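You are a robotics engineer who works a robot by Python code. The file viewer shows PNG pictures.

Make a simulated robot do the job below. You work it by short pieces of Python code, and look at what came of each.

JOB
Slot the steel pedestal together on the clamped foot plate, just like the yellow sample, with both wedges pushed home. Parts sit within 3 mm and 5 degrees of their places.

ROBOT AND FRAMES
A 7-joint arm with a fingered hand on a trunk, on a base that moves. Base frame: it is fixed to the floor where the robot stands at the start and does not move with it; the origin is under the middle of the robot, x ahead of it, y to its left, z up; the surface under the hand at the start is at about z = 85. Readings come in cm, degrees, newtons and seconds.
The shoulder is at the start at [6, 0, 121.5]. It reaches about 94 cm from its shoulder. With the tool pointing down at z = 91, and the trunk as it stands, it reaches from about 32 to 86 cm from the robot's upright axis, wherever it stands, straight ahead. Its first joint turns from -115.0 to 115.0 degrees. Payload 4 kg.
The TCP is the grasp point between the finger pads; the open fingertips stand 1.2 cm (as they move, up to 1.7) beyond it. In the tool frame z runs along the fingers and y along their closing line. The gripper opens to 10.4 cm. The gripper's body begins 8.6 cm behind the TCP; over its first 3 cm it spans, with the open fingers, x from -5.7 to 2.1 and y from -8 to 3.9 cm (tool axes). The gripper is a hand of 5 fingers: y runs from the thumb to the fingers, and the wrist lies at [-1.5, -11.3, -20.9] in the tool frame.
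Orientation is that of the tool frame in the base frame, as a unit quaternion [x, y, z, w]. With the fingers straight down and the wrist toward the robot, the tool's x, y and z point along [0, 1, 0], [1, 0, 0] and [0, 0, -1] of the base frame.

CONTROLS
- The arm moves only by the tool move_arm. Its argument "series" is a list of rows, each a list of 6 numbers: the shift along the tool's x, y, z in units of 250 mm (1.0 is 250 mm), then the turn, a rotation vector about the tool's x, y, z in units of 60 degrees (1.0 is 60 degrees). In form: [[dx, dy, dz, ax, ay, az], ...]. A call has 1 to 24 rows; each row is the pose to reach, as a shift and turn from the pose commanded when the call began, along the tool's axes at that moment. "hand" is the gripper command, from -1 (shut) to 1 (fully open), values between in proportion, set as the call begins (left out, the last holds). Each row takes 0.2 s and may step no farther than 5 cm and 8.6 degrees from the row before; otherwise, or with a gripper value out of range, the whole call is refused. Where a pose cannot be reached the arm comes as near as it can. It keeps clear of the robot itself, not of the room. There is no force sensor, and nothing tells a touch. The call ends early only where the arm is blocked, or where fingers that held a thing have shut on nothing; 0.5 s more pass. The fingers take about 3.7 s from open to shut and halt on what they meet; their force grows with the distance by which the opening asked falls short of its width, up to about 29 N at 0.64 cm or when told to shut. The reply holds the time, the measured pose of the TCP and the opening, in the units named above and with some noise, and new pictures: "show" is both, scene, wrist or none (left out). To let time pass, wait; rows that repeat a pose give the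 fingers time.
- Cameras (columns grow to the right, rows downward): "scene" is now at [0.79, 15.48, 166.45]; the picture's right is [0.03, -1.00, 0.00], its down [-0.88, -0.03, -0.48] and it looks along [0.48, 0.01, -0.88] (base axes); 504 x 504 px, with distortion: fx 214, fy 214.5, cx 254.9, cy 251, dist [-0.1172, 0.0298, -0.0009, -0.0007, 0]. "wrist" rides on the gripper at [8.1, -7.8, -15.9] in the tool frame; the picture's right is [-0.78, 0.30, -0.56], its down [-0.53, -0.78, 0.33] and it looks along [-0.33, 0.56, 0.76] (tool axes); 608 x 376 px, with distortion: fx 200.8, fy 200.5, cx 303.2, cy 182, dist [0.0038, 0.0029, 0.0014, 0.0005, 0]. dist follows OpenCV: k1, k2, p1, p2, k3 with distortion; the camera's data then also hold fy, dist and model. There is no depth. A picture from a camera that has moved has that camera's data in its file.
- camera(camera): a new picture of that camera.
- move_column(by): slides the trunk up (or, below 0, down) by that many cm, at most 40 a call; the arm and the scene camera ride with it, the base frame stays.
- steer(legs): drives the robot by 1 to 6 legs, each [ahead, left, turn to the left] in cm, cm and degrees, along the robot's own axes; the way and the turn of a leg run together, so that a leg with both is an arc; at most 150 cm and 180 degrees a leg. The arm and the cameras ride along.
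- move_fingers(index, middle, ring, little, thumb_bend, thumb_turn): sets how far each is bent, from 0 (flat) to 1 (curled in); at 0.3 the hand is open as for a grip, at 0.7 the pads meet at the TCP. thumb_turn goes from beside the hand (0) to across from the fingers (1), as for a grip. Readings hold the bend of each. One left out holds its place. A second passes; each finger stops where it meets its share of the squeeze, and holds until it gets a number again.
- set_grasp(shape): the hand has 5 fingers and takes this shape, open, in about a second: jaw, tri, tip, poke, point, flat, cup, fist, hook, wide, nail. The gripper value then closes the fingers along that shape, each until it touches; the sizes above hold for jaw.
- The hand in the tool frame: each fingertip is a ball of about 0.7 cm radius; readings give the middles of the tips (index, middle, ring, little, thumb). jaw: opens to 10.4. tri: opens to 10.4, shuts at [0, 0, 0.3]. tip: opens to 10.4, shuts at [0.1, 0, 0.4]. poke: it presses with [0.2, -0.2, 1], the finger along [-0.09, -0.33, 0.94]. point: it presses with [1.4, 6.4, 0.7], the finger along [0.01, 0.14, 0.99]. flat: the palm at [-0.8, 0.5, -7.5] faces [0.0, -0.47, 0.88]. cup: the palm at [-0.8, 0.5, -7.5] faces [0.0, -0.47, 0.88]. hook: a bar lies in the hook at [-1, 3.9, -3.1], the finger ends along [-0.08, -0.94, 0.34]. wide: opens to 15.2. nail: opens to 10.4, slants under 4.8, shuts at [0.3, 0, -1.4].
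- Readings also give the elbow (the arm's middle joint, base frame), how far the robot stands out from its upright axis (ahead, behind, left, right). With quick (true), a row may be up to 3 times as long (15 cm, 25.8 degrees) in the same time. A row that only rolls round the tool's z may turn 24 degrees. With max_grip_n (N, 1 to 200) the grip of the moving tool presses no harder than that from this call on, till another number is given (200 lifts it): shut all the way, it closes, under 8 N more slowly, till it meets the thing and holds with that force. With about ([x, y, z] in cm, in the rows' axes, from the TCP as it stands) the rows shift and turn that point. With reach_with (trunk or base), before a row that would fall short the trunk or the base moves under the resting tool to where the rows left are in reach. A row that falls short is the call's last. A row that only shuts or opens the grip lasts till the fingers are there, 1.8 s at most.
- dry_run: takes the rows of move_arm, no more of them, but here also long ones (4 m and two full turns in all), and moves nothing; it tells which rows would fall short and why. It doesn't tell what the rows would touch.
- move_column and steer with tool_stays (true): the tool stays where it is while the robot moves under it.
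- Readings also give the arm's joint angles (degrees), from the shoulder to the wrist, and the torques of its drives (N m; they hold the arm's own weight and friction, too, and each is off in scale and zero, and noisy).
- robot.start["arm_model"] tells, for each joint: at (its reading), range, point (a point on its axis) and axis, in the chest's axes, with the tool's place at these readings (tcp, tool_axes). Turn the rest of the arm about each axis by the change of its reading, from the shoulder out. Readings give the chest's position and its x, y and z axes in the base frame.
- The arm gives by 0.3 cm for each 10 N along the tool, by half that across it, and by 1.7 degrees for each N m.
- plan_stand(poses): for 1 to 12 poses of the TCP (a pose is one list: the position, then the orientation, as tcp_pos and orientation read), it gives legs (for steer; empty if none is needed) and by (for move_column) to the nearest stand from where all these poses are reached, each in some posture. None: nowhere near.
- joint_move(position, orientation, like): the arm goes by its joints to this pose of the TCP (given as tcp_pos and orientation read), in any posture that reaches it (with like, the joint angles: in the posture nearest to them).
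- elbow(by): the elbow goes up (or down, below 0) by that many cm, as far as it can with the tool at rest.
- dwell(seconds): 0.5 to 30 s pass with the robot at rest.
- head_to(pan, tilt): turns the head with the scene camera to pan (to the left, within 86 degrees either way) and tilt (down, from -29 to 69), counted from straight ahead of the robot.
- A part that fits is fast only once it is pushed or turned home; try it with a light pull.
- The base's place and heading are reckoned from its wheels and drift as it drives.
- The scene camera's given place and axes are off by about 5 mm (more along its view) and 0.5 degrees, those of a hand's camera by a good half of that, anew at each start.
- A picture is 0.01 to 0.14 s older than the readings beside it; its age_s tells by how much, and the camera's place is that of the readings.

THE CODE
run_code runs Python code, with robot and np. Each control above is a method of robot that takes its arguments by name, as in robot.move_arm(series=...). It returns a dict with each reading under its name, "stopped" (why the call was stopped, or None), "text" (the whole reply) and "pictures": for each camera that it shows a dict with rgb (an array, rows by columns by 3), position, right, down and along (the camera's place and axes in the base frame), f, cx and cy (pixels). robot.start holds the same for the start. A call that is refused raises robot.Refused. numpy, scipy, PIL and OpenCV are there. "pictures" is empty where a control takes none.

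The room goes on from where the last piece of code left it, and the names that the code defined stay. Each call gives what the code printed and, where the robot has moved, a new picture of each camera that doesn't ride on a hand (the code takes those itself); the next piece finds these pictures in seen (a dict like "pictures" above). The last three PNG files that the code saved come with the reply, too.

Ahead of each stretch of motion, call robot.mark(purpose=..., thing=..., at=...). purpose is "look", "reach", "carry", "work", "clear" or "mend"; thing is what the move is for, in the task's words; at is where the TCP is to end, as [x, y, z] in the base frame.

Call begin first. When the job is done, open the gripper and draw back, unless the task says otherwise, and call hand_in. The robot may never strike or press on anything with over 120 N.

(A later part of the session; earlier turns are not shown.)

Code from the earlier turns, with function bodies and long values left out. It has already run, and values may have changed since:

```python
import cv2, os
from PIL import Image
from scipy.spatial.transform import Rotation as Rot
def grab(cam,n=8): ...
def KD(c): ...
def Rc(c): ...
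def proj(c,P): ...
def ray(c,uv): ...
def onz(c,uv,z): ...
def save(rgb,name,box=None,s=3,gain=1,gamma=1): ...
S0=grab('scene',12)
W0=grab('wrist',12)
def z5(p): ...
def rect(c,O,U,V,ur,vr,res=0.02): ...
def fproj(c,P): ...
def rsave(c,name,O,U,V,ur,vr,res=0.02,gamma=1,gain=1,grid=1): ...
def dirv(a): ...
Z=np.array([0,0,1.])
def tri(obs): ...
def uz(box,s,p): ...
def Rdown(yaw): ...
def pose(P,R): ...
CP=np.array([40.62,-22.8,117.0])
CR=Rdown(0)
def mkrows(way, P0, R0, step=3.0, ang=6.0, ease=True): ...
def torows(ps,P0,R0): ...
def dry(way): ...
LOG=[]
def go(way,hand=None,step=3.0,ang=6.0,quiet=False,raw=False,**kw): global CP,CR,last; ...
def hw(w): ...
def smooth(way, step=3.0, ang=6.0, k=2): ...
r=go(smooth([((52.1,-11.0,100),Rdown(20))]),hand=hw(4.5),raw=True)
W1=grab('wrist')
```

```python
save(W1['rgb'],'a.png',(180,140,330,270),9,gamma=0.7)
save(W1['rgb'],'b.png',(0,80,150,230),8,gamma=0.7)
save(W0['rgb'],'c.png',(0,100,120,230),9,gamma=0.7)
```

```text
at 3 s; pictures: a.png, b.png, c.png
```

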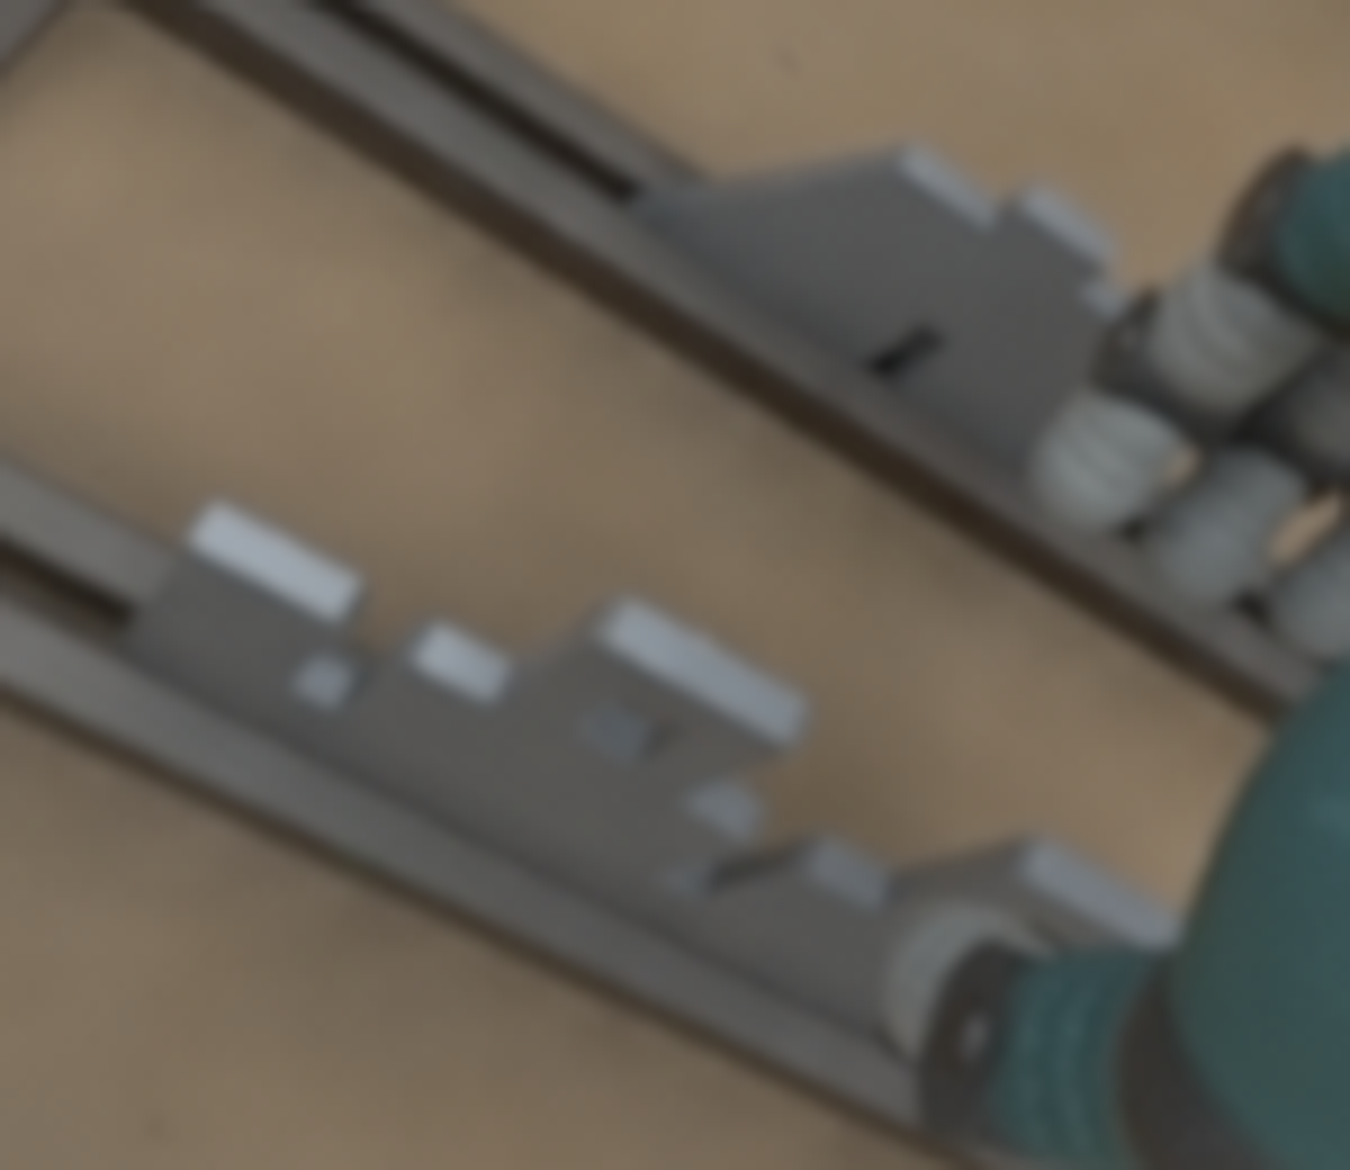

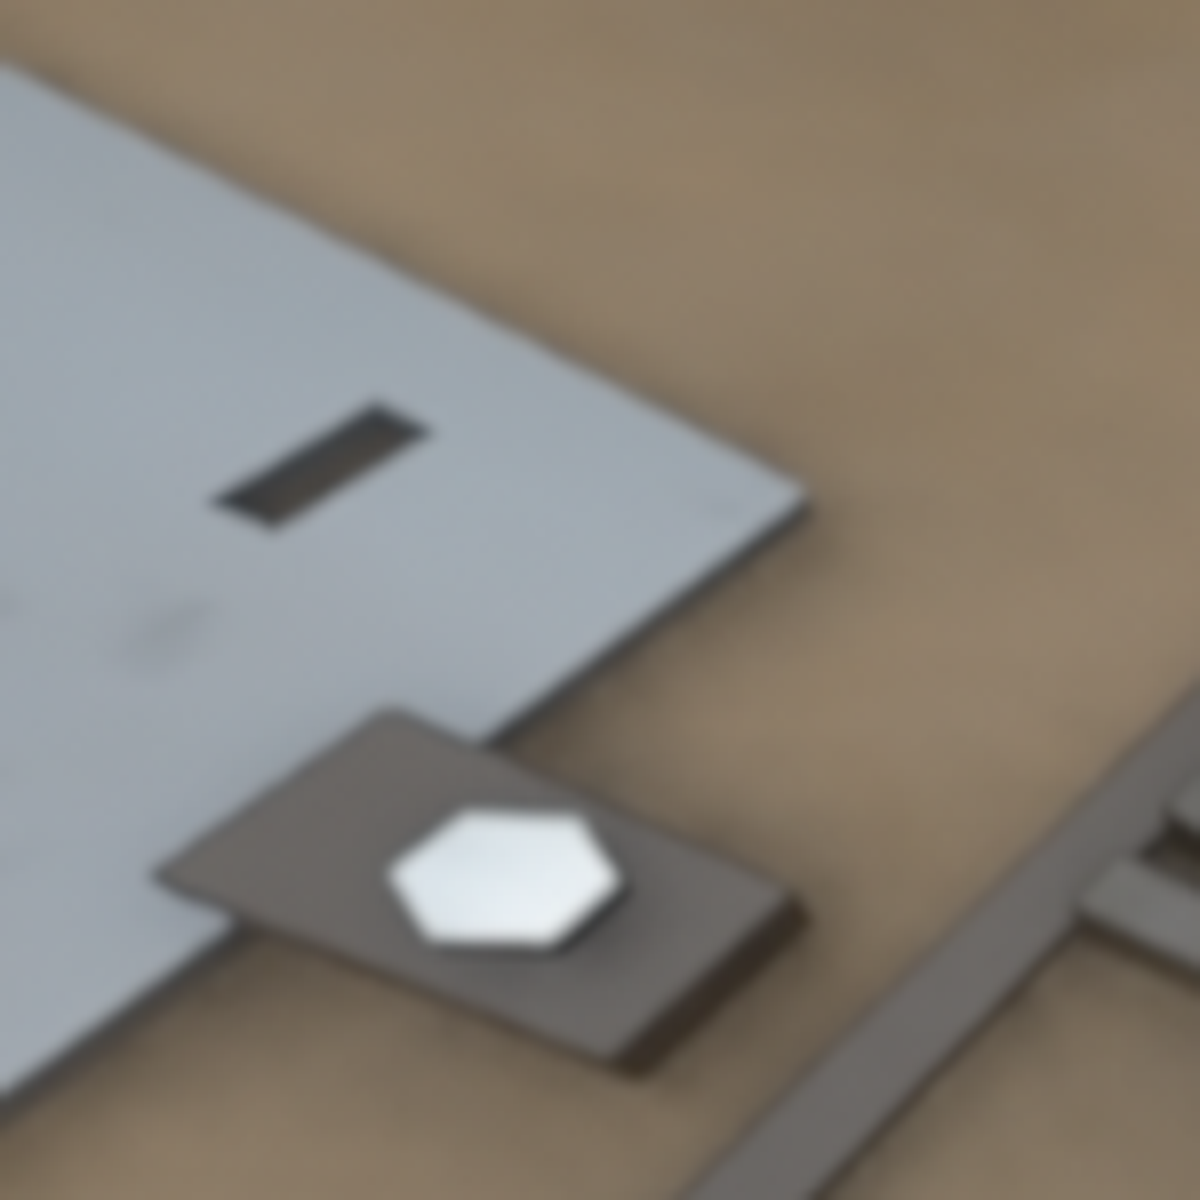

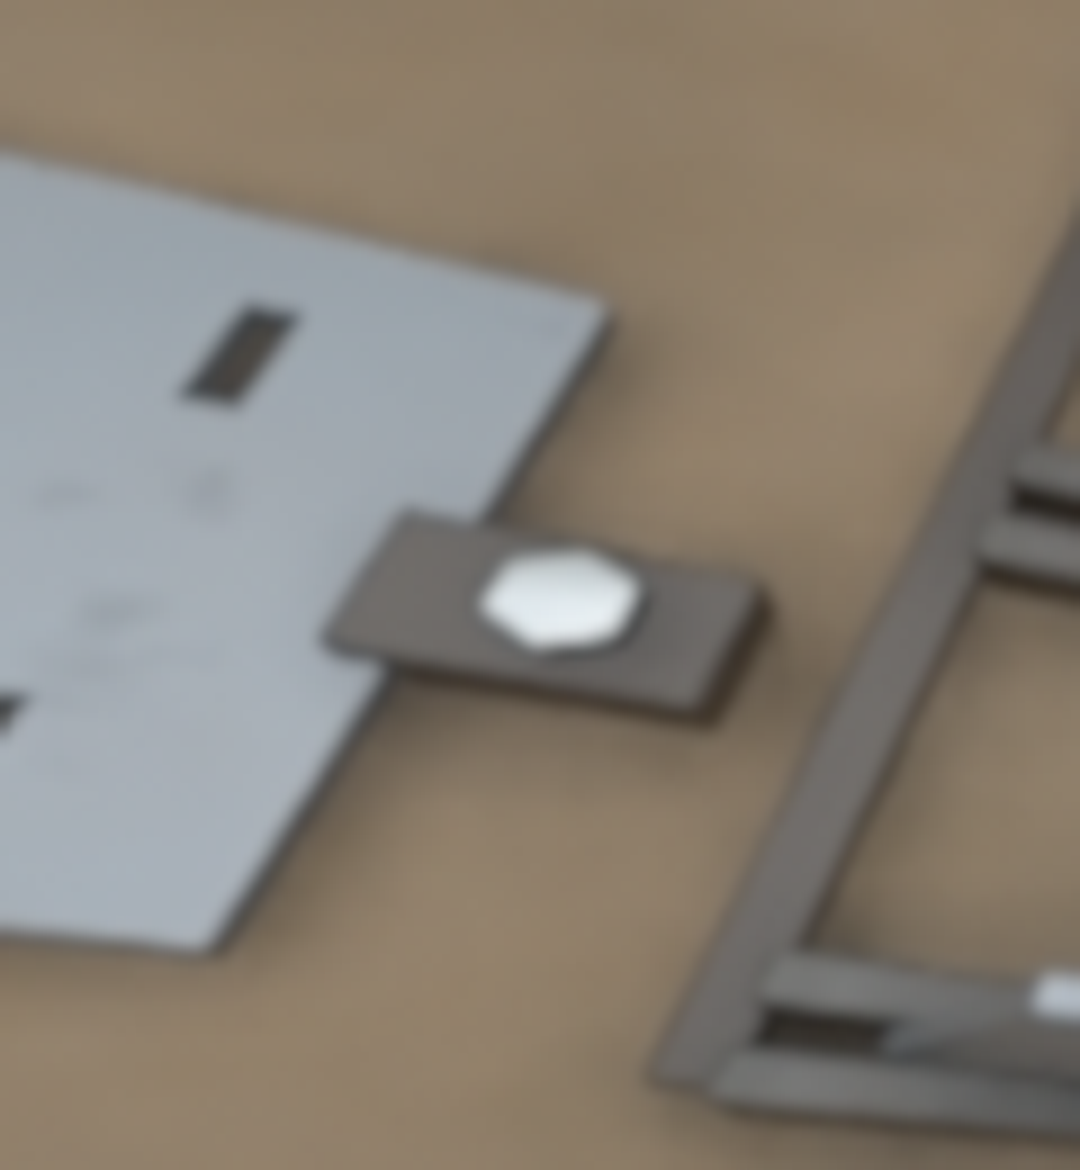

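```python
from scipy.optimize import least_squares
def corr(c,x):
    d=dict(c); R=Rc(c); R2=Rot.from_rotvec(np.radians(x[3:6])).as_matrix()@R
    d['position']=c['position']+R.T@x[:3]; d['right'],d['down'],d['along']=R2; return d
IM={'S0':S0,'W0':W0,'W1':W1}
OBS={}
def add(im,box,s,**pts):
    for k,p in pts.items(): OBS.setdefault(k,{})[im]=uz(box,s,p)
add('S0',(268,200),12,tab1=(592,337),tab2=(745,295),endL=(455,435),endR=(825,325),ribN=(600,688),ribF=(515,127),bolt=(155,700),slotRN=(45,860))
add('S0',(120,160),5,cFR=(755,445),cNR=(809,573),slotRF=(727,480))
add('W0',(60,90),6,tab1=(785,373),tab2=(992,431),endL=(602,383),endR=(1092,510),ribN=(471,731),ribF=(940,178),ribNl=(376,727),ribNr=(562,750),ribFl=(879,171),s2=(699,408),eyeL=(971,802),sb=(653,444))
add('W0',(0,100),9,bolt=(560,599),cFR=(612,304),cNR=(212,951),slotRF=(240,356),clNL=(320,637))
add('W1',(180,140),9,tab1=(705,672),endL=(274,561),s2=(461,661),ribF=(1068,224),ribFl=(949,184),sb=(323,680))
add('W1',(0,80),8,bolt=(504,878),cFR=(812,490),slotRF=(323,466),clNL=(148,873))
add('W1',(0,0),2.4,ribN=(316,768),ribNl=(255,745),ribNr=(380,781),eyeL=(640,856))
def BA():
    names=[k for k in OBS if len(OBS[k])>1]
    P0=np.array([tri([(IM[i],uv) for i,uv in OBS[k].items()])[0] for k in names])
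    def f(x):
        cs={i:corr(c,x[:6] if i[0]=='W' else x[6:12]) for i,c in IM.items()}
        P=x[12:].reshape(-1,3); r=[x[:3]/0.25,x[3:6]/0.25,x[6:9]/0.5,x[9:12]/0.5]
        for k,p in zip(names,P):
            for i,uv in OBS[k].items(): r.append((fproj(cs[i],p)[0]-uv)/0.3)
        return np.concatenate(r)
    s=least_squares(f,np.r_[np.zeros(12),P0.ravel()],loss='soft_l1')
    C=np.sqrt(np.diag(np.linalg.inv(s.jac.T@s.jac)))
    print(s.x[:12],C[:12],np.sqrt(np.mean(s.fun**2)))
    for k,p,e in zip(names,s.x[12:].reshape(-1,3),C[12:].reshape(-1,3)): print(k,p,e)
    return s.x[:6],s.x[6:12],dict(zip(names,s.x[12:].reshape(-1,3)))
XW,XS,PT=BA()
T=np.array(last['tcp_pos'])+np.array(last['fingertips'])@CR.T
print((fproj(W1,T)-(180,140)+.5)*9,(fproj(corr(W1,XW),T)-(180,140)+.5)*9)
```

```text
[-0.1  -0.12  0.01 -0.03 -0.14 -0.08  0.08 -0.12 -0.04 -0.34  0.05 -0.01] [0.23 0.22 0.23 0.21 0.17 0.19 0.42 0.44 0.39 0.3  0.28 0.27] 0.38864400194713716
tab1 [51.03 -8.17 96.43] [0.24 0.21 0.32]
tab2 [ 53.22 -13.75  96.15] [0.31 0.22 0.45]
endL [49.5  -3.95 92.66] [0.23 0.2  0.38]
endR [ 54.64 -18.01  92.55] [0.35 0.23 0.54]
ribN [39.16 -7.68 93.72] [0.19 0.19 0.29]
ribF [62.4  -7.23 93.57] [0.31 0.23 0.36]
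bolt [41.64  5.95 87.38] [0.18 0.19 0.33]
cFR [47.12 10.02 85.93] [0.19 0.22 0.38]
cNR [34.9   5.59 85.81] [0.18 0.21 0.41]
slotRF [43.33 12.37 85.97] [0.18 0.2  0.34]
ribNl [38.52 -5.91 92.8 ] [0.19 0.18 0.3 ]
ribNr [39.83 -9.53 92.86] [0.2  0.19 0.3 ]
ribFl [61.78 -5.44 92.59] [0.35 0.23 0.41]
s2 [50.37 -6.33 92.65] [0.24 0.2  0.39]
eyeL [ 43.46 -19.53  92.76] [0.22 0.21 0.29]
sb [49.99 -5.35 89.21] [0.24 0.2  0.44]
clNL [39.59  7.7  87.09] [0.18 0.19 0.33]
[[1098.15  486.28]
 [1210.12  562.77]
 [1329.27  610.7 ]
 [1494.8   632.3 ]
 [ 968.1  1000.41]] [[1102.27  497.57]
 [1214.16  573.63]
 [1333.31  621.25]
 [1498.97  642.72]
 [ 974.25 1014.3 ]]
at 3 s; pictures: none, as the robot has not moved
```

```python
r=go(smooth([((52.05,-10.9,91.5),Rdown(20))],step=2.0),raw=True)
W2=grab('wrist'); IM['W2']=W2
save(W2['rgb'],'w.png',None,2.4,gamma=0.8)
save(W2['rgb'],'a.png',(180,140,370,280),7,gamma=0.7)
```

```text
t 4.9 cmd [ 52.05 -10.9   91.5 ] err [ 0.12 -0.05  0.12] rot [ 0.    0.   -0.05] w 4.44
  q [56.9, 57.8, 39.9, 109.7, 45.7, -2.2, -105.2] tau [0.65, -15.92, 5.84, -2.44, -0.26, 0.33, 0.09]
  tips [[0.61, 2.85, 0.36], [-1.14, 2.86, 0.42], [-2.68, 2.97, 0.02], [-4.18, 3.19, -1.23], [-0.01, -3.03, 0.36]] chest [0.06, -0.14, 121.51]
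at 5 s; pictures: scene, w.png, a.png
```

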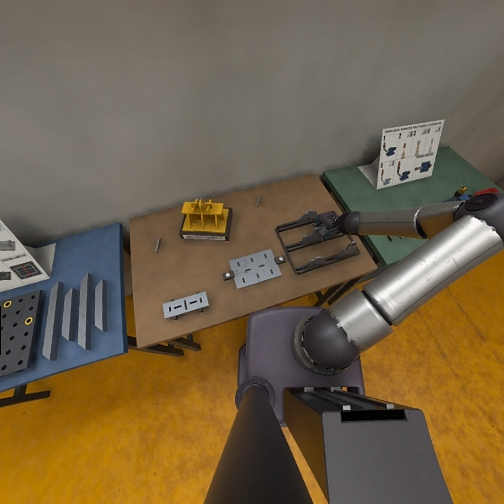

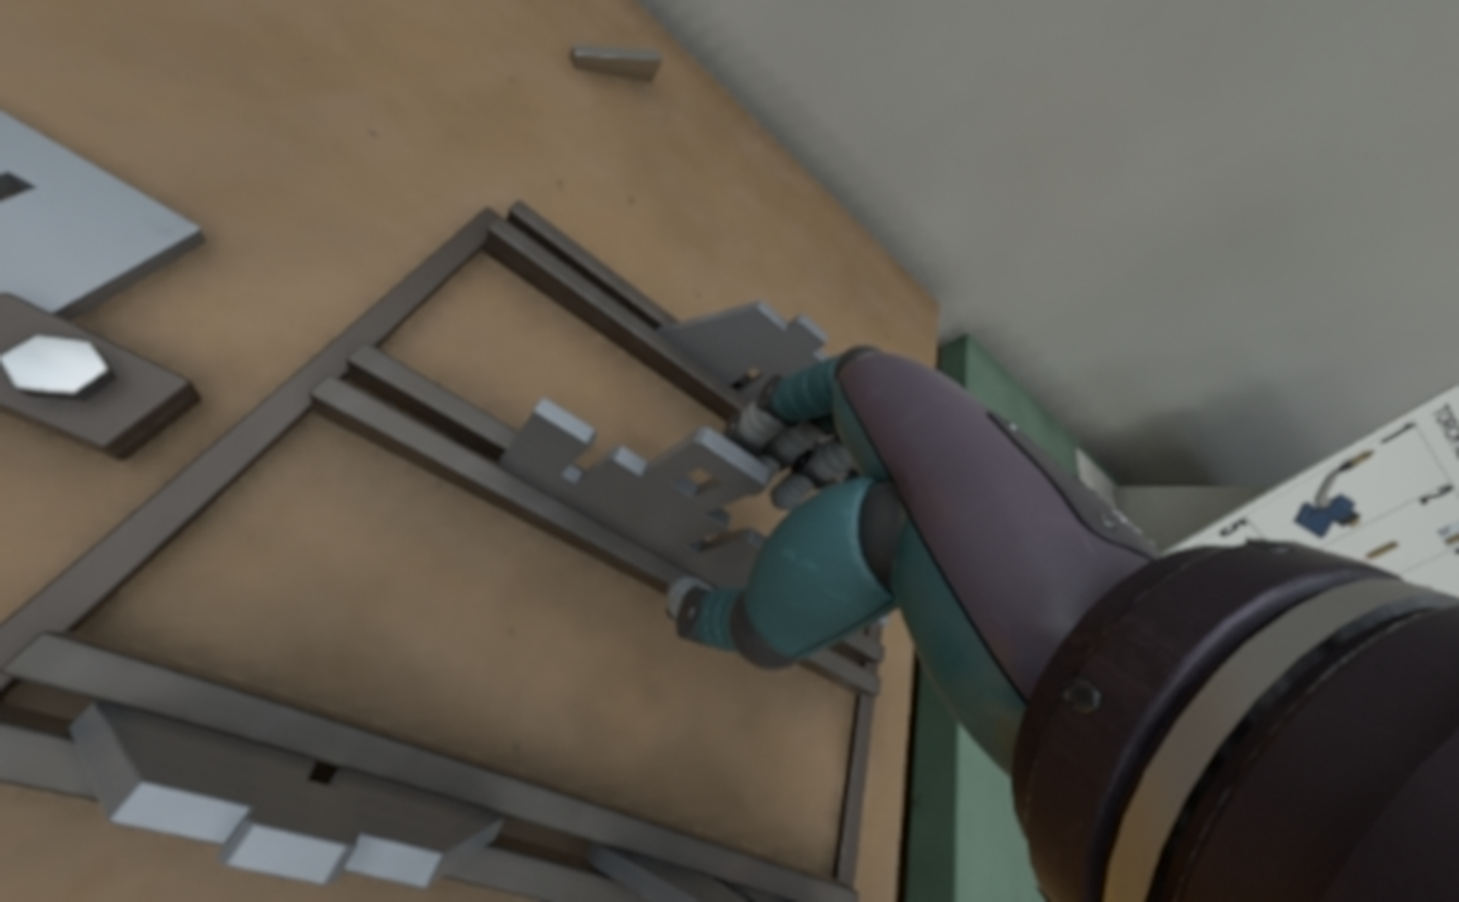

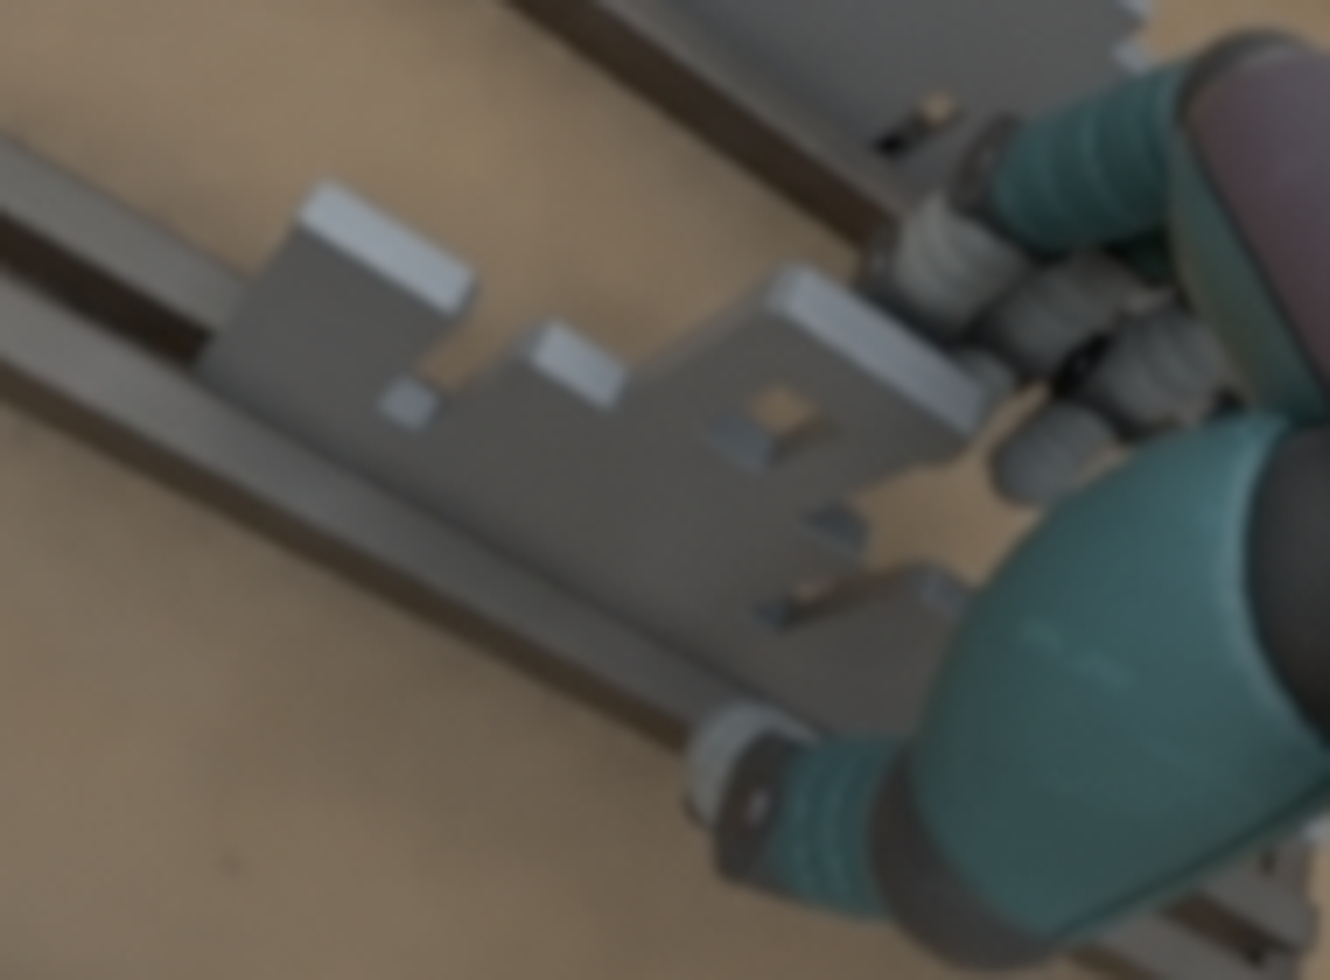

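```python
add('W2',(180,140),7,tab1=(885,349),endL=(387,247),s2=(578,365),sb=(408,402))
add('W2',(0,0),2.4,ribN=(287,853),ribNl=(180,813),ribNr=(393,861),bolt=(54,365),cFR=(204,232),ribF=(812,325),ribFl=(772,315))
XW,XS,PT=BA()
c=corr(W2,XW)
O=(PT['endL']+PT['endR'])/2; O[2]=0
rsave(c,'a.png',O-0.3*dirv(20),dirv(-70),Z,(-11,6),(85,98),res=0.0125,gamma=0.7)
O=PT['ribN'].copy(); O[2]=PT['ribNl'][2]
rsave(c,'b.png',O,dirv(-70),dirv(20),(-7,7),(-2,3),res=0.0125,gamma=0.7)
rsave(corr(W1,XW),'c.png',PT['slotRF'],dirv(-70),dirv(20),(-4,10),(-8,4),res=0.0125,gamma=0.7)
```

```text
[ 0.01  0.13  0.08 -0.19 -0.35  0.01  0.08 -0.02 -0.58 -0.31  0.02  0.09] [0.18 0.18 0.22 0.16 0.1  0.18 0.42 0.43 0.54 0.28 0.28 0.27] 0.718178783977788
tab1 [51.16 -8.46 96.22] [0.17 0.17 0.28]
tab2 [ 53.37 -14.07  95.91] [0.28 0.19 0.46]
endL [49.64 -4.22 92.32] [0.17 0.17 0.32]
endR [ 54.83 -18.37  92.28] [0.34 0.21 0.56]
ribN [39.21 -8.   93.36] [0.15 0.14 0.28]
ribF [62.63 -7.46 93.38] [0.22 0.21 0.29]
bolt [41.71  5.81 86.79] [0.13 0.16 0.3 ]
cFR [47.32 10.07 84.98] [0.14 0.23 0.37]
cNR [34.94  5.4  85.24] [0.13 0.18 0.41]
slotRF [43.41 12.24 85.54] [0.12 0.19 0.36]
ribNl [38.56 -6.2  92.43] [0.15 0.14 0.29]
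ribNr [39.88 -9.85 92.42] [0.16 0.15 0.29]
ribFl [62.02 -5.72 92.34] [0.23 0.21 0.3 ]
s2 [50.51 -6.65 92.36] [0.18 0.17 0.32]
eyeL [ 43.56 -19.91  92.58] [0.2  0.18 0.31]
sb [50.16 -5.65 88.82] [0.2  0.17 0.39]
clNL [39.64  7.45 86.8 ] [0.13 0.16 0.35]
at 5 s; pictures: a.png, b.png, c.png
```

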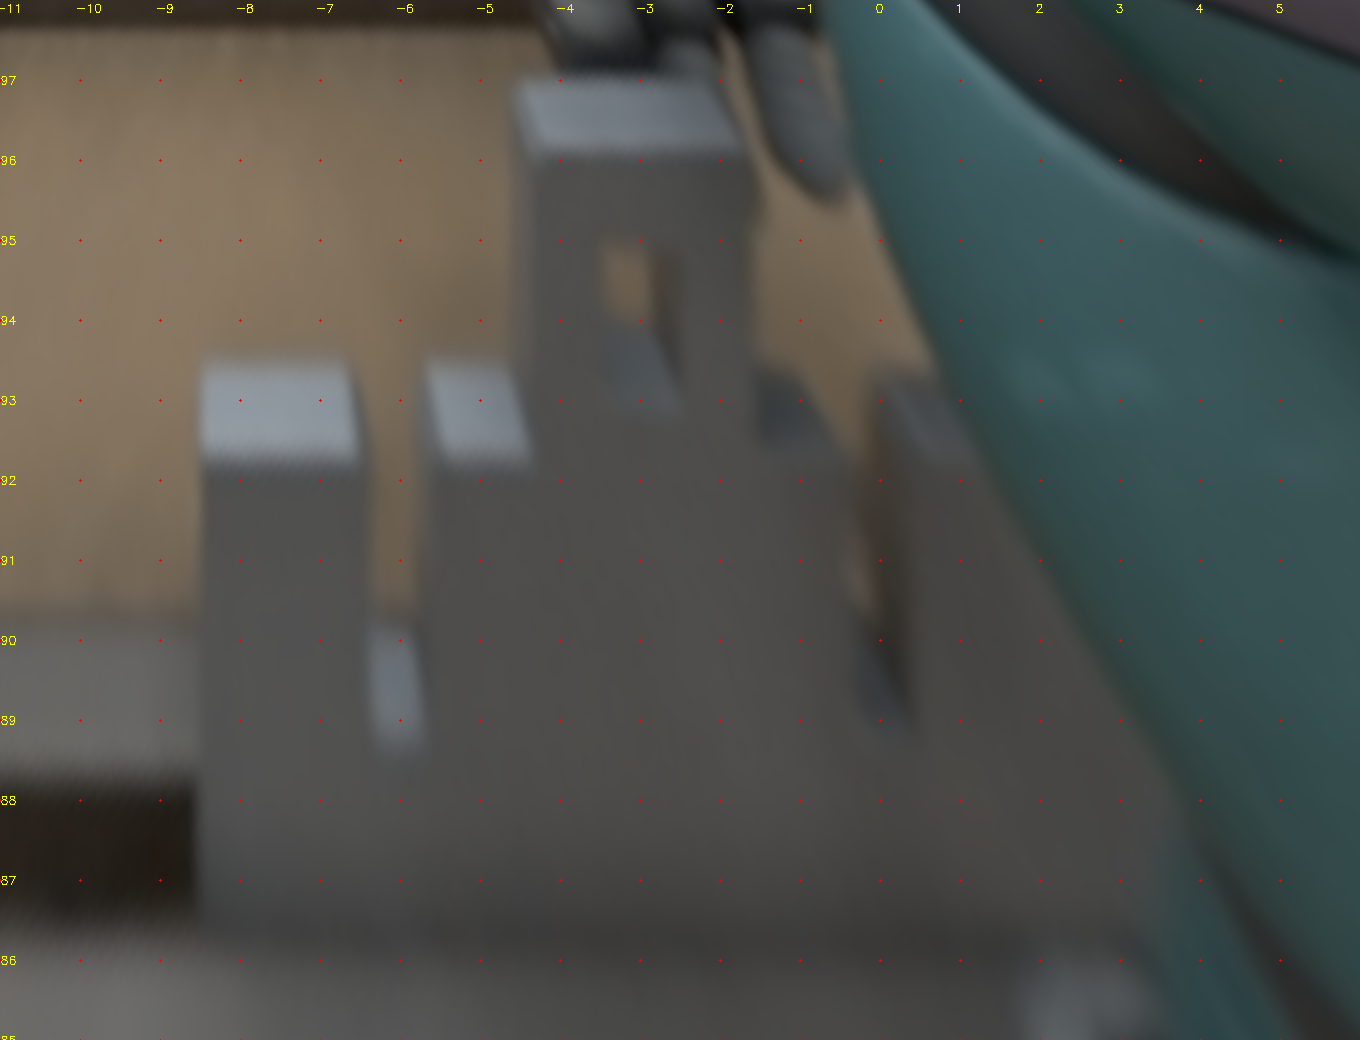

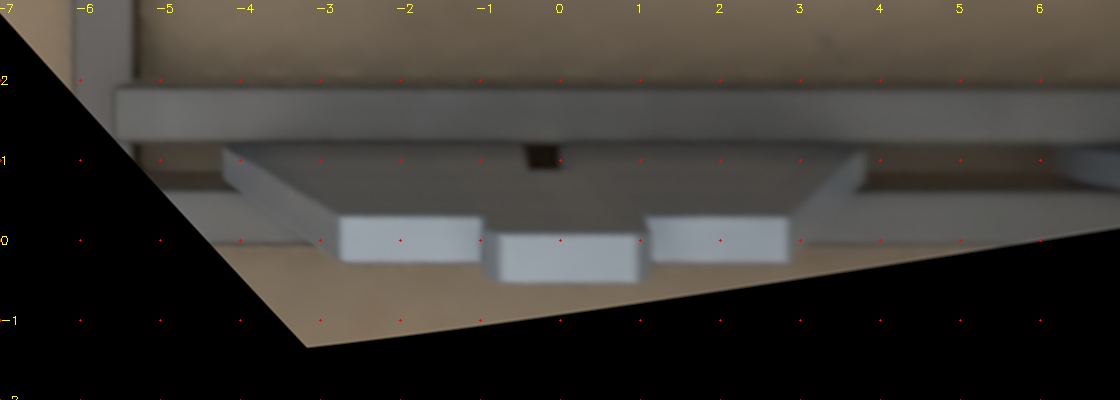

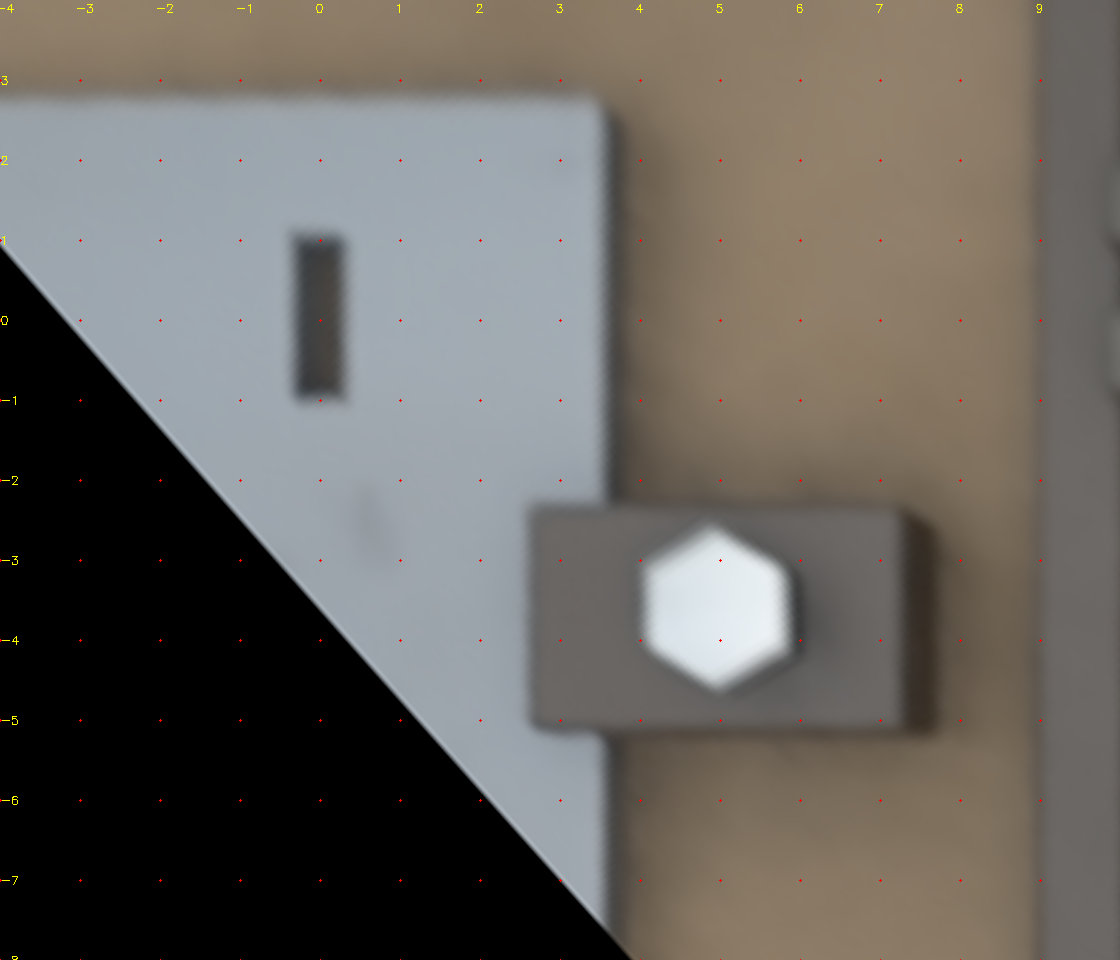

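```python
import time
D0=dict(t=0.6,H=6.85,wL=8.5,ws=0.35,wsd=3.55,wm=0.55,wmd=0.8,tw=1.4,tt=1.25,th=3.85,ttd=0.7,hw=0.45,h0=0.5,h1=2.65,bw=1.25,bt=1.05,bh=0.6,
 rs=2.85,rtw=1.0,rtt=0.85,rth=0.95,rb=5.6,rv=1.2,rsl=0.35,rsd=3.5,rm=0.55,rmd=0.8,rc=3.8,rbw=1.0,rbt=0.8,
 fL=9.55,fW=6.55,ft=0.6,fs=0.35,fr=1.05,fw=1.3,er=1.8,ec=2.3,eh=1.0,pL=8.5,pW=3.0,ps=0.37,pr=1.05,pw=1.47,pe=1.9,pitch=6.0)
def mir(h): return h+[(-u,z) for u,z in h[::-1]]
def box2(u,v,a,b): return [(u-a,v-b),(u-a,v+b),(u+a,v+b),(u+a,v-b)]  # clockwise = hole
def shape(kind,d):
    H=d['H']; p=d['pitch']; q=p/2
    if kind=='web':
        sl=lambda c:[(c+d['wm'],H),(c+d['ws'],H-d['wmd']),(c+d['ws'],H-d['wsd']),(c-d['ws'],H-d['wsd']),(c-d['ws'],H-d['wmd']),(c-d['wm'],H)]
        h=[(q-d['bw'],0),(q-d['bt'],-d['bh']),(q+d['bt'],-d['bh']),(q+d['bw'],0),(d['wL'],0),(d['wL'],H)]+sl(p)+[(q+d['tw'],H),(q+d['tw'],H+d['th']-d['ttd']),(q+d['tt'],H+d['th']),(q-d['tt'],H+d['th']),(q-d['tw'],H+d['th']-d['ttd']),(q-d['tw'],H)]+sl(0)[:3]
        return [mir(h)]+[box2(s*q,H+(d['h0']+d['h1'])/2,d['hw'],(d['h1']-d['h0'])/2) for s in(-1,1)],(-d['t']/2,d['t']/2),'v'
    if kind in('rib','eye'):
        h=[(d['rsl'],d['rsd']),(d['rsl'],d['rmd']),(d['rm'],0),(d['rc']-d['rbw'],0),(d['rc']-d['rbt'],-d['bh']),(d['rc']+d['rbt'],-d['bh']),(d['rc']+d['rbw'],0),(d['rb'],0),(d['rb'],d['rv']),(d['rs'],H)]
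        if kind=='rib': return [mir(h+[(d['rtw'],H),(d['rtt'],H+d['rth'])])],(-d['t']/2,d['t']/2),'v'
        h+=[(d['er'],H)]+[(d['er']*np.cos(a),H+d['ec']+d['er']*np.sin(a)) for a in np.radians([0,20,40,60,80])]
        return [mir(h),[(d['eh']*np.cos(a),H+d['ec']-d['eh']*np.sin(a)) for a in np.radians(np.arange(0,360,30))]],(-d['t']/2,d['t']/2),'v'
    if kind=='foot':
        return [box2(0,0,d['fL'],d['fW'])[::-1]]+[box2(a*p,b*d['rc'],d['fs'],d['fr']) for a in(-1,0,1) for b in(-1,1)]+[box2(a*q,0,d['fw'],d['fs']) for a in(-1,1)],(-d['ft'],0),'h'
    if kind=='top':
        return [box2(0,0,d['pL'],d['pW'])[::-1],box2(0,0,d['ps'],d['pe'])]+[box2(a*p,0,d['ps'],d['pr']) for a in(-1,1)]+[box2(a*q,0,d['pw'],d['ps']) for a in(-1,1)],(0,d['t']),'h'
    if kind=='wedge':
        return [[(-d['kL'],0),(d['kL'],0),(d['kL'],d['k0']),(-d['kL'],d['k1'])]],(-d['kt']/2,d['kt']/2),'v'
def mesh(kind,d,topo=True):
    loops,(a,b),o=shape(kind,d); P=np.concatenate([np.array(l,float) for l in loops]); n=len(P)
    V=np.r_[np.c_[P,np.full(n,a)],np.c_[P,np.full(n,b)]]
    if o=='v': V=np.c_[V[:,0],-V[:,2],V[:,1]]
    if not topo: return V
    idx=[];k=0
    for l in loops: idx.append(list(range(k,k+len(l)))); k+=len(l)
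    F=[[l[::-1] for l in idx],[[i+n for i in l] for l in idx]]
    for l in idx:
        for i,j in zip(l,l[1:]+l[:1]): F.append([[i,j,j+n,i+n]])
    return V,F
def Rp(x): return Rot.from_euler('ZYX',[x[5],x[4],x[3]],degrees=True).as_matrix()   # pose = x,y,z,roll(about length),pitch,yaw
def camV(c,objs,d):
    return (np.concatenate([mesh(k,d,False)@Rp(x).T+x[:3] for k,x in objs])-c['position'])@Rc(c).T
def pin(c,Q): return np.c_[c['f']*Q[:,0]/Q[:,2]+c['cx'],c['fy']*Q[:,1]/Q[:,2]+c['cy']]
def undist(c):
    K,D=KD(c); h,w=c['rgb'].shape[:2]; m=cv2.initUndistortRectifyMap(K,D,None,K,(w,h),cv2.CV_32FC1)
    return cv2.remap(np.asarray(c['rgb'],np.float32),*m,cv2.INTER_CUBIC),(m[0]>2)&(m[0]<w-3)&(m[1]>2)&(m[1]<h-3)
def render(c,objs,d,ss=6):
    Q=camV(c,objs,d); uv=pin(c,Q); F=[];k=0
    for kind,x in objs:
        V,f=mesh(kind,d); F+=[[[i+k for i in l] for l in ff] for ff in f]; k+=len(V)
    h,w=c['rgb'].shape[:2]
    x0,y0=np.maximum(np.floor(uv.min(0))-8,0).astype(int); x1,y1=np.minimum(np.ceil(uv.max(0))+8,(w,h)).astype(int)
    W,Hh=(x1-x0)*ss,(y1-y0)*ss; lab=np.zeros((Hh,W),np.int16); zb=np.zeros((Hh,W),np.float32)
    s=(uv-(x0,y0)+.5)*ss-.5; E={}; nl=0
    for f in F:
        P=Q[f[0]]; n=np.cross(P,np.roll(P,-1,0)).sum(0); dd=n@P[0]
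        if dd>=-1e-9: continue
        a0,b0=np.maximum(np.floor(s[f[0]].min(0)),0).astype(int); a1,b1=np.minimum(np.ceil(s[f[0]].max(0))+1,(W,Hh)).astype(int)
        if a1<=a0 or b1<=b0: continue
        nl+=1; m=np.zeros((b1-b0,a1-a0+1),np.uint8)
        for l in f:
            for i,j in zip(l,l[1:]+l[:1]):
                E.setdefault((min(i,j),max(i,j)),[]).append(nl)
                p,q=s[i]-(a0,b0),s[j]-(a0,b0)
                if p[1]>q[1]: p,q=q,p
                ys=np.arange(max(0,int(np.ceil(p[1]))),min(b1-b0,int(np.ceil(q[1]))))
                if len(ys): m[ys,np.clip(np.ceil(p[0]+(ys-p[1])*(q[0]-p[0])/(q[1]-p[1])),0,a1-a0).astype(int)]^=1
        m=np.bitwise_xor.accumulate(m,1)[:,:-1]>0
        X=((np.arange(a0,a1)+.5)/ss-.5+x0-c['cx'])/c['f']; Y=((np.arange(b0,b1)+.5)/ss-.5+y0-c['cy'])/c['fy']
        iz=(n[0]*X/dd).astype(np.float32)[None]+((n[1]*Y+n[2])/dd).astype(np.float32)[:,None]
        z=zb[b0:b1,a0:a1]; m&=iz>z; z[m]=iz[m]; lab[b0:b1,a0:a1][m]=nl
    S=[]
    for (i,j),fl in E.items():
        v=uv[j]-uv[i]; L=np.linalg.norm(v)
        if L<0.2: continue
        n=int(np.ceil(L)); t=(np.arange(n)+.5)/n; nn=np.array([v[1],-v[0]])/L; p=s[i]+t[:,None]*(s[j]-s[i])
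        ok=(p[:,0]>2)&(p[:,0]<W-3)&(p[:,1]>2)&(p[:,1]<Hh-3); p=p[ok]; t=t[ok]
        a=np.round(p-0.8*nn).astype(int); b=np.round(p+0.8*nn).astype(int); la=lab[a[:,1],a[:,0]]; lb=lab[b[:,1],b[:,0]]
        ok=(la!=lb)&(np.isin(la,fl)|np.isin(lb,fl)); t=t[ok]; o=np.ones(len(t))
        S.append(np.c_[uv[i]+t[:,None]*v,o*nn[0],o*nn[1],o*L/n,la[ok],lb[ok],o*i,o*j,t])
    return lab,(x0,y0,x1,y1),np.concatenate(S),nl
def overlay(c,objs,d,name,box=None,s=5,gamma=0.7,mask=None):
    im,_=undist(c); lab,bb,S,nl=render(c,objs,d); box=box or bb
    a=np.clip(255*(np.clip(im,0,255)/255)**gamma,0,255)
    if mask is not None: a[~mask]*=0.6
    a=cv2.resize(a[box[1]:box[3],box[0]:box[2]].astype(np.uint8),None,fx=s,fy=s,interpolation=cv2.INTER_CUBIC)
    for u,v in np.round((S[:,:2]-box[:2]+.5)*s-.5).astype(int):
        if 0<=u<a.shape[1] and 0<=v<a.shape[0]: cv2.circle(a,(int(u),int(v)),1,(255,0,0),-1)
    if name: Image.fromarray(a).save(name)
    return a
def normal_eq(c,im,mask,objs,d,dUV,sig,extra,T=10):
    ss=6; lab,(x0,y0,x1,y1),S,nl=render(c,objs,d,ss); h,w=y1-y0,x1-x0
    if extra: im=cv2.GaussianBlur(im,(0,0),extra); T=int(T+4*extra)
    sg=np.hypot(sig,extra); I=im[y0:y1,x0:x1]; M=mask[y0:y1,x0:x1]
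    pix=(np.arange(h*ss)//ss)[:,None]*w+(np.arange(w*ss)//ss)[None]
    cov=(np.bincount((lab.astype(np.int64)*(h*w)+pix).ravel(),minlength=(nl+1)*h*w).astype(np.float32)/ss**2).reshape(nl+1,h,w)
    for k in range(nl+1): cov[k]=cv2.GaussianBlur(cov[k],(0,0),sg)
    i,j,t=S[:,7].astype(int),S[:,8].astype(int),S[:,9]
    vel=((dUV[:,i]*(1-t)[None,:,None]+dUV[:,j]*t[None,:,None])*S[None,:,2:4]).sum(2).T
    sx,sy=S[:,0]-x0,S[:,1]-y0; n=len(dUV); A_=np.zeros((n,n)); b_=np.zeros(n); rs=[]; s2=sg*sg+1/12; m=2.5*sg
    for b in range(0,h-T//2,T//2):
        for a in range(0,w-T//2,T//2):
            if ((sx>a+1)&(sx<a+T-2)&(sy>b+1)&(sy<b+T-2)).sum()<2: continue
            mm=M[b:b+T,a:a+T]
            if mm.sum()<0.6*T*T: continue
            C=cov[:,b:b+T,a:a+T][:,mm]; ks=np.nonzero(C.sum(1)>0.02)[0]; A=C[ks].T.astype(float); y=I[b:b+T,a:a+T][mm].astype(float); mu=y.mean(0); y=y-mu
            Pi=np.linalg.solve(A.T@A+0.02*np.eye(len(ks)),A.T); col=np.zeros((nl+1,3)); col[ks]=Pi@y; r=y-A@col[ks]
            sel=np.nonzero((sx>a-m)&(sx<a+T+m)&(sy>b-m)&(sy<b+T+m))[0]; yy,xx=np.nonzero(mm)
            G=np.exp(-((xx[:,None]+a-sx[sel])**2+(yy[:,None]+b-sy[sel])**2)/(2*s2))/(2*np.pi*s2)*S[sel,4]; G=G-A@(Pi@G)
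            dc=col[S[sel,5].astype(int)]-col[S[sel,6].astype(int)]
            v=(r**2).mean(); con=(y**2).mean(); rs.append(np.sqrt(v))
            wt=1/(v+0.6+0.004*con)/(1+(v/(0.04*con+0.3))**2)/150
            Hs=(G.T@G)*(dc@dc.T); g=((G.T@r)*dc).sum(1)
            A_+=wt*vel[sel].T@Hs@vel[sel]; b_+=wt*vel[sel].T@g
    return A_,b_,np.median(rs)
def pmask(c,polys):
    m=np.ones(c['rgb'].shape[:2],np.uint8)
    for p in polys: cv2.fillPoly(m,[np.array(p,np.int32)],0)
    return m>0
def fit(x0,views,prior,sched=(1.5,1.5,0.8,0,0,0,0),sig=0.95,verbose=True):
    # views: (picture, mask polygons, fn(x)->(camera, objs, dims)); prior(x)->residuals
    x=np.array(x0,float); n=len(x); U=[undist(v[0]) for v in views]; U=[(u,ok&pmask(v[0],v[1])) for (u,ok),v in zip(U,views)]
    for ex in sched:
        r0=prior(x); J=np.array([(prior(x+e*1e-4)-r0)/1e-4 for e in np.eye(n)]).T; A=J.T@J; b=-J.T@r0; q=[]
        for v,(im,mask) in zip(views,U):
            c,o,d=v[2](x); uv=pin(c,camV(c,o,d)); dUV=[]
            for e in np.eye(n):
                c2,o2,d2=v[2](x+e*1e-4); dUV.append((pin(c2,camV(c2,o2,d2))-uv)/1e-4)
            a_,b_,rr=normal_eq(c,im,mask,o,d,np.array(dUV),sig if im.shape[0]<400 else 0.45,ex); A+=a_; b+=b_; q.append(rr)
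        dx=np.linalg.solve(A,b); x+=dx
    sd=np.sqrt(np.diag(np.linalg.inv(A)))
    if verbose: print('fit rms',np.array(q),'last step/sd %.2f'%np.abs(dx/sd).max())
    return x,sd
HAND=[(272,245),(282,236),(305,240),(312,222),(290,190),(303,165),(350,140),(420,160),(608,230),(608,376),(400,376),(350,275),(318,284),(278,268)]
HAND2=[(272,245),(282,236),(305,240),(318,215),(322,190),(302,176),(305,165),(350,140),(420,160),(608,230),(608,376),(400,376),(350,275),(318,284),(278,268)]
def railmask(c,O,z0=84,z1=86.9,L=10):
    P=[np.array([O[0],O[1],z])+dirv(-70)*u+dirv(20)*n for u in(-L,L) for z in(z0,z1) for n in(-.4,.4)]
    return cv2.convexHull(np.round(pin(c,(np.array(P)-c['position'])@Rc(c).T)).astype(np.int32))[:,0]
fk=['t','wL','ws','wsd','wm','tw','tt','th','hw','h0','h1','rs','rtw','rtt','rth','rb','fL','fW','fs','fr']
def unp(x):
    d=dict(D0); d.update(zip(fk,x[46:])); return d
def mk(i,c):
    def f(x):
        return corr(corr(c,x[:6]),x[6+6*i:12+6*i]),[('web',np.r_[x[24:28],0,x[28]]),('rib',np.r_[x[29:31],x[26],x[31],0,x[32]]),('rib',np.r_[x[33:35],x[26],x[35],0,x[36]]),('foot',np.r_[x[37:40],0,0,x[40]])]+([('eye',np.r_[x[41:43],x[26],x[43],0,x[44]])] if i<2 else []),unp(x)
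    return f
x0=np.r_[XW,np.zeros(18),52.22,-11.28,85.5,0,-70,39.21,-8.0,0,-70,62.65,-7.5,0,-70,37.8,16.58,85.54,-70,44.36,-22.1,0,-70,0,[D0[k] for k in fk]]
mu=x0.copy(); mu[:6]=0
sg=np.r_[[.25]*6,([.05]*3+[.1]*3)*3,[2]*22,[.15]*len(fk)]
vs=[(c,[[HAND,HAND,HAND2][i]]+[railmask(corr(c,XW),O) for O in [(52.22,-11.28),(39.21,-8),(62.65,-7.5),(44.36,-22.1)]],mk(i,c)) for i,c in enumerate([W0,W1,W2])]
t0=time.time(); x,sd=fit(x0,vs,lambda x:(x-mu)/sg,sched=(1,0.5,0,0,0,0)); print(time.time()-t0)
print(x[:24].reshape(-1,6),sd[:6]); print(x[24:46]); print({k:(round(a,3),round(b,3)) for k,a,b in zip(fk,x[46:].tolist(),sd[46:].tolist())})
XA=x
overlay(*vs[2][2](x),'a.png',(0,40,380,376),3); overlay(*vs[1][2](x),'b.png',(0,70,340,376),4);
```

```text
fit rms [2.64 2.53 2.28] last step/sd 0.08
6.6979851722717285
[[ 0.03 -0.02  0.04 -0.1  -0.18 -0.02]
 [ 0.01  0.    0.   -0.   -0.03  0.  ]
 [-0.03  0.04  0.08 -0.03  0.   -0.02]
 [ 0.03 -0.04 -0.07  0.02 -0.    0.01]] [0.2  0.2  0.22 0.16 0.12 0.18]
[ 52.16 -11.15  85.76   0.26 -70.12  39.26  -7.88   0.2  -70.06  62.46  -7.41   0.04 -69.66  37.8   16.6   85.82 -70.05  44.31 -21.93  -0.16 -70.29
   0.  ]
{'t': (0.56, 0.002), 'wL': (8.466, 0.019), 'ws': (0.304, 0.019), 'wsd': (3.568, 0.078), 'wm': (0.51, 0.013), 'tw': (1.393, 0.01), 'tt': (1.255, 0.017), 'th': (3.83, 0.036), 'hw': (0.473, 0.019), 'h0': (0.576, 0.073), 'h1': (2.594, 0.051), 'rs': (2.795, 0.007), 'rtw': (1.064, 0.007), 'rtt': (0.802, 0.004), 'rth': (0.99, 0.021), 'rb': (5.554, 0.065), 'fL': (9.521, 0.015), 'fW': (6.495, 0.013), 'fs': (0.319, 0.004), 'fr': (1.018, 0.008)}
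at 5 s; pictures: a.png, b.png
```

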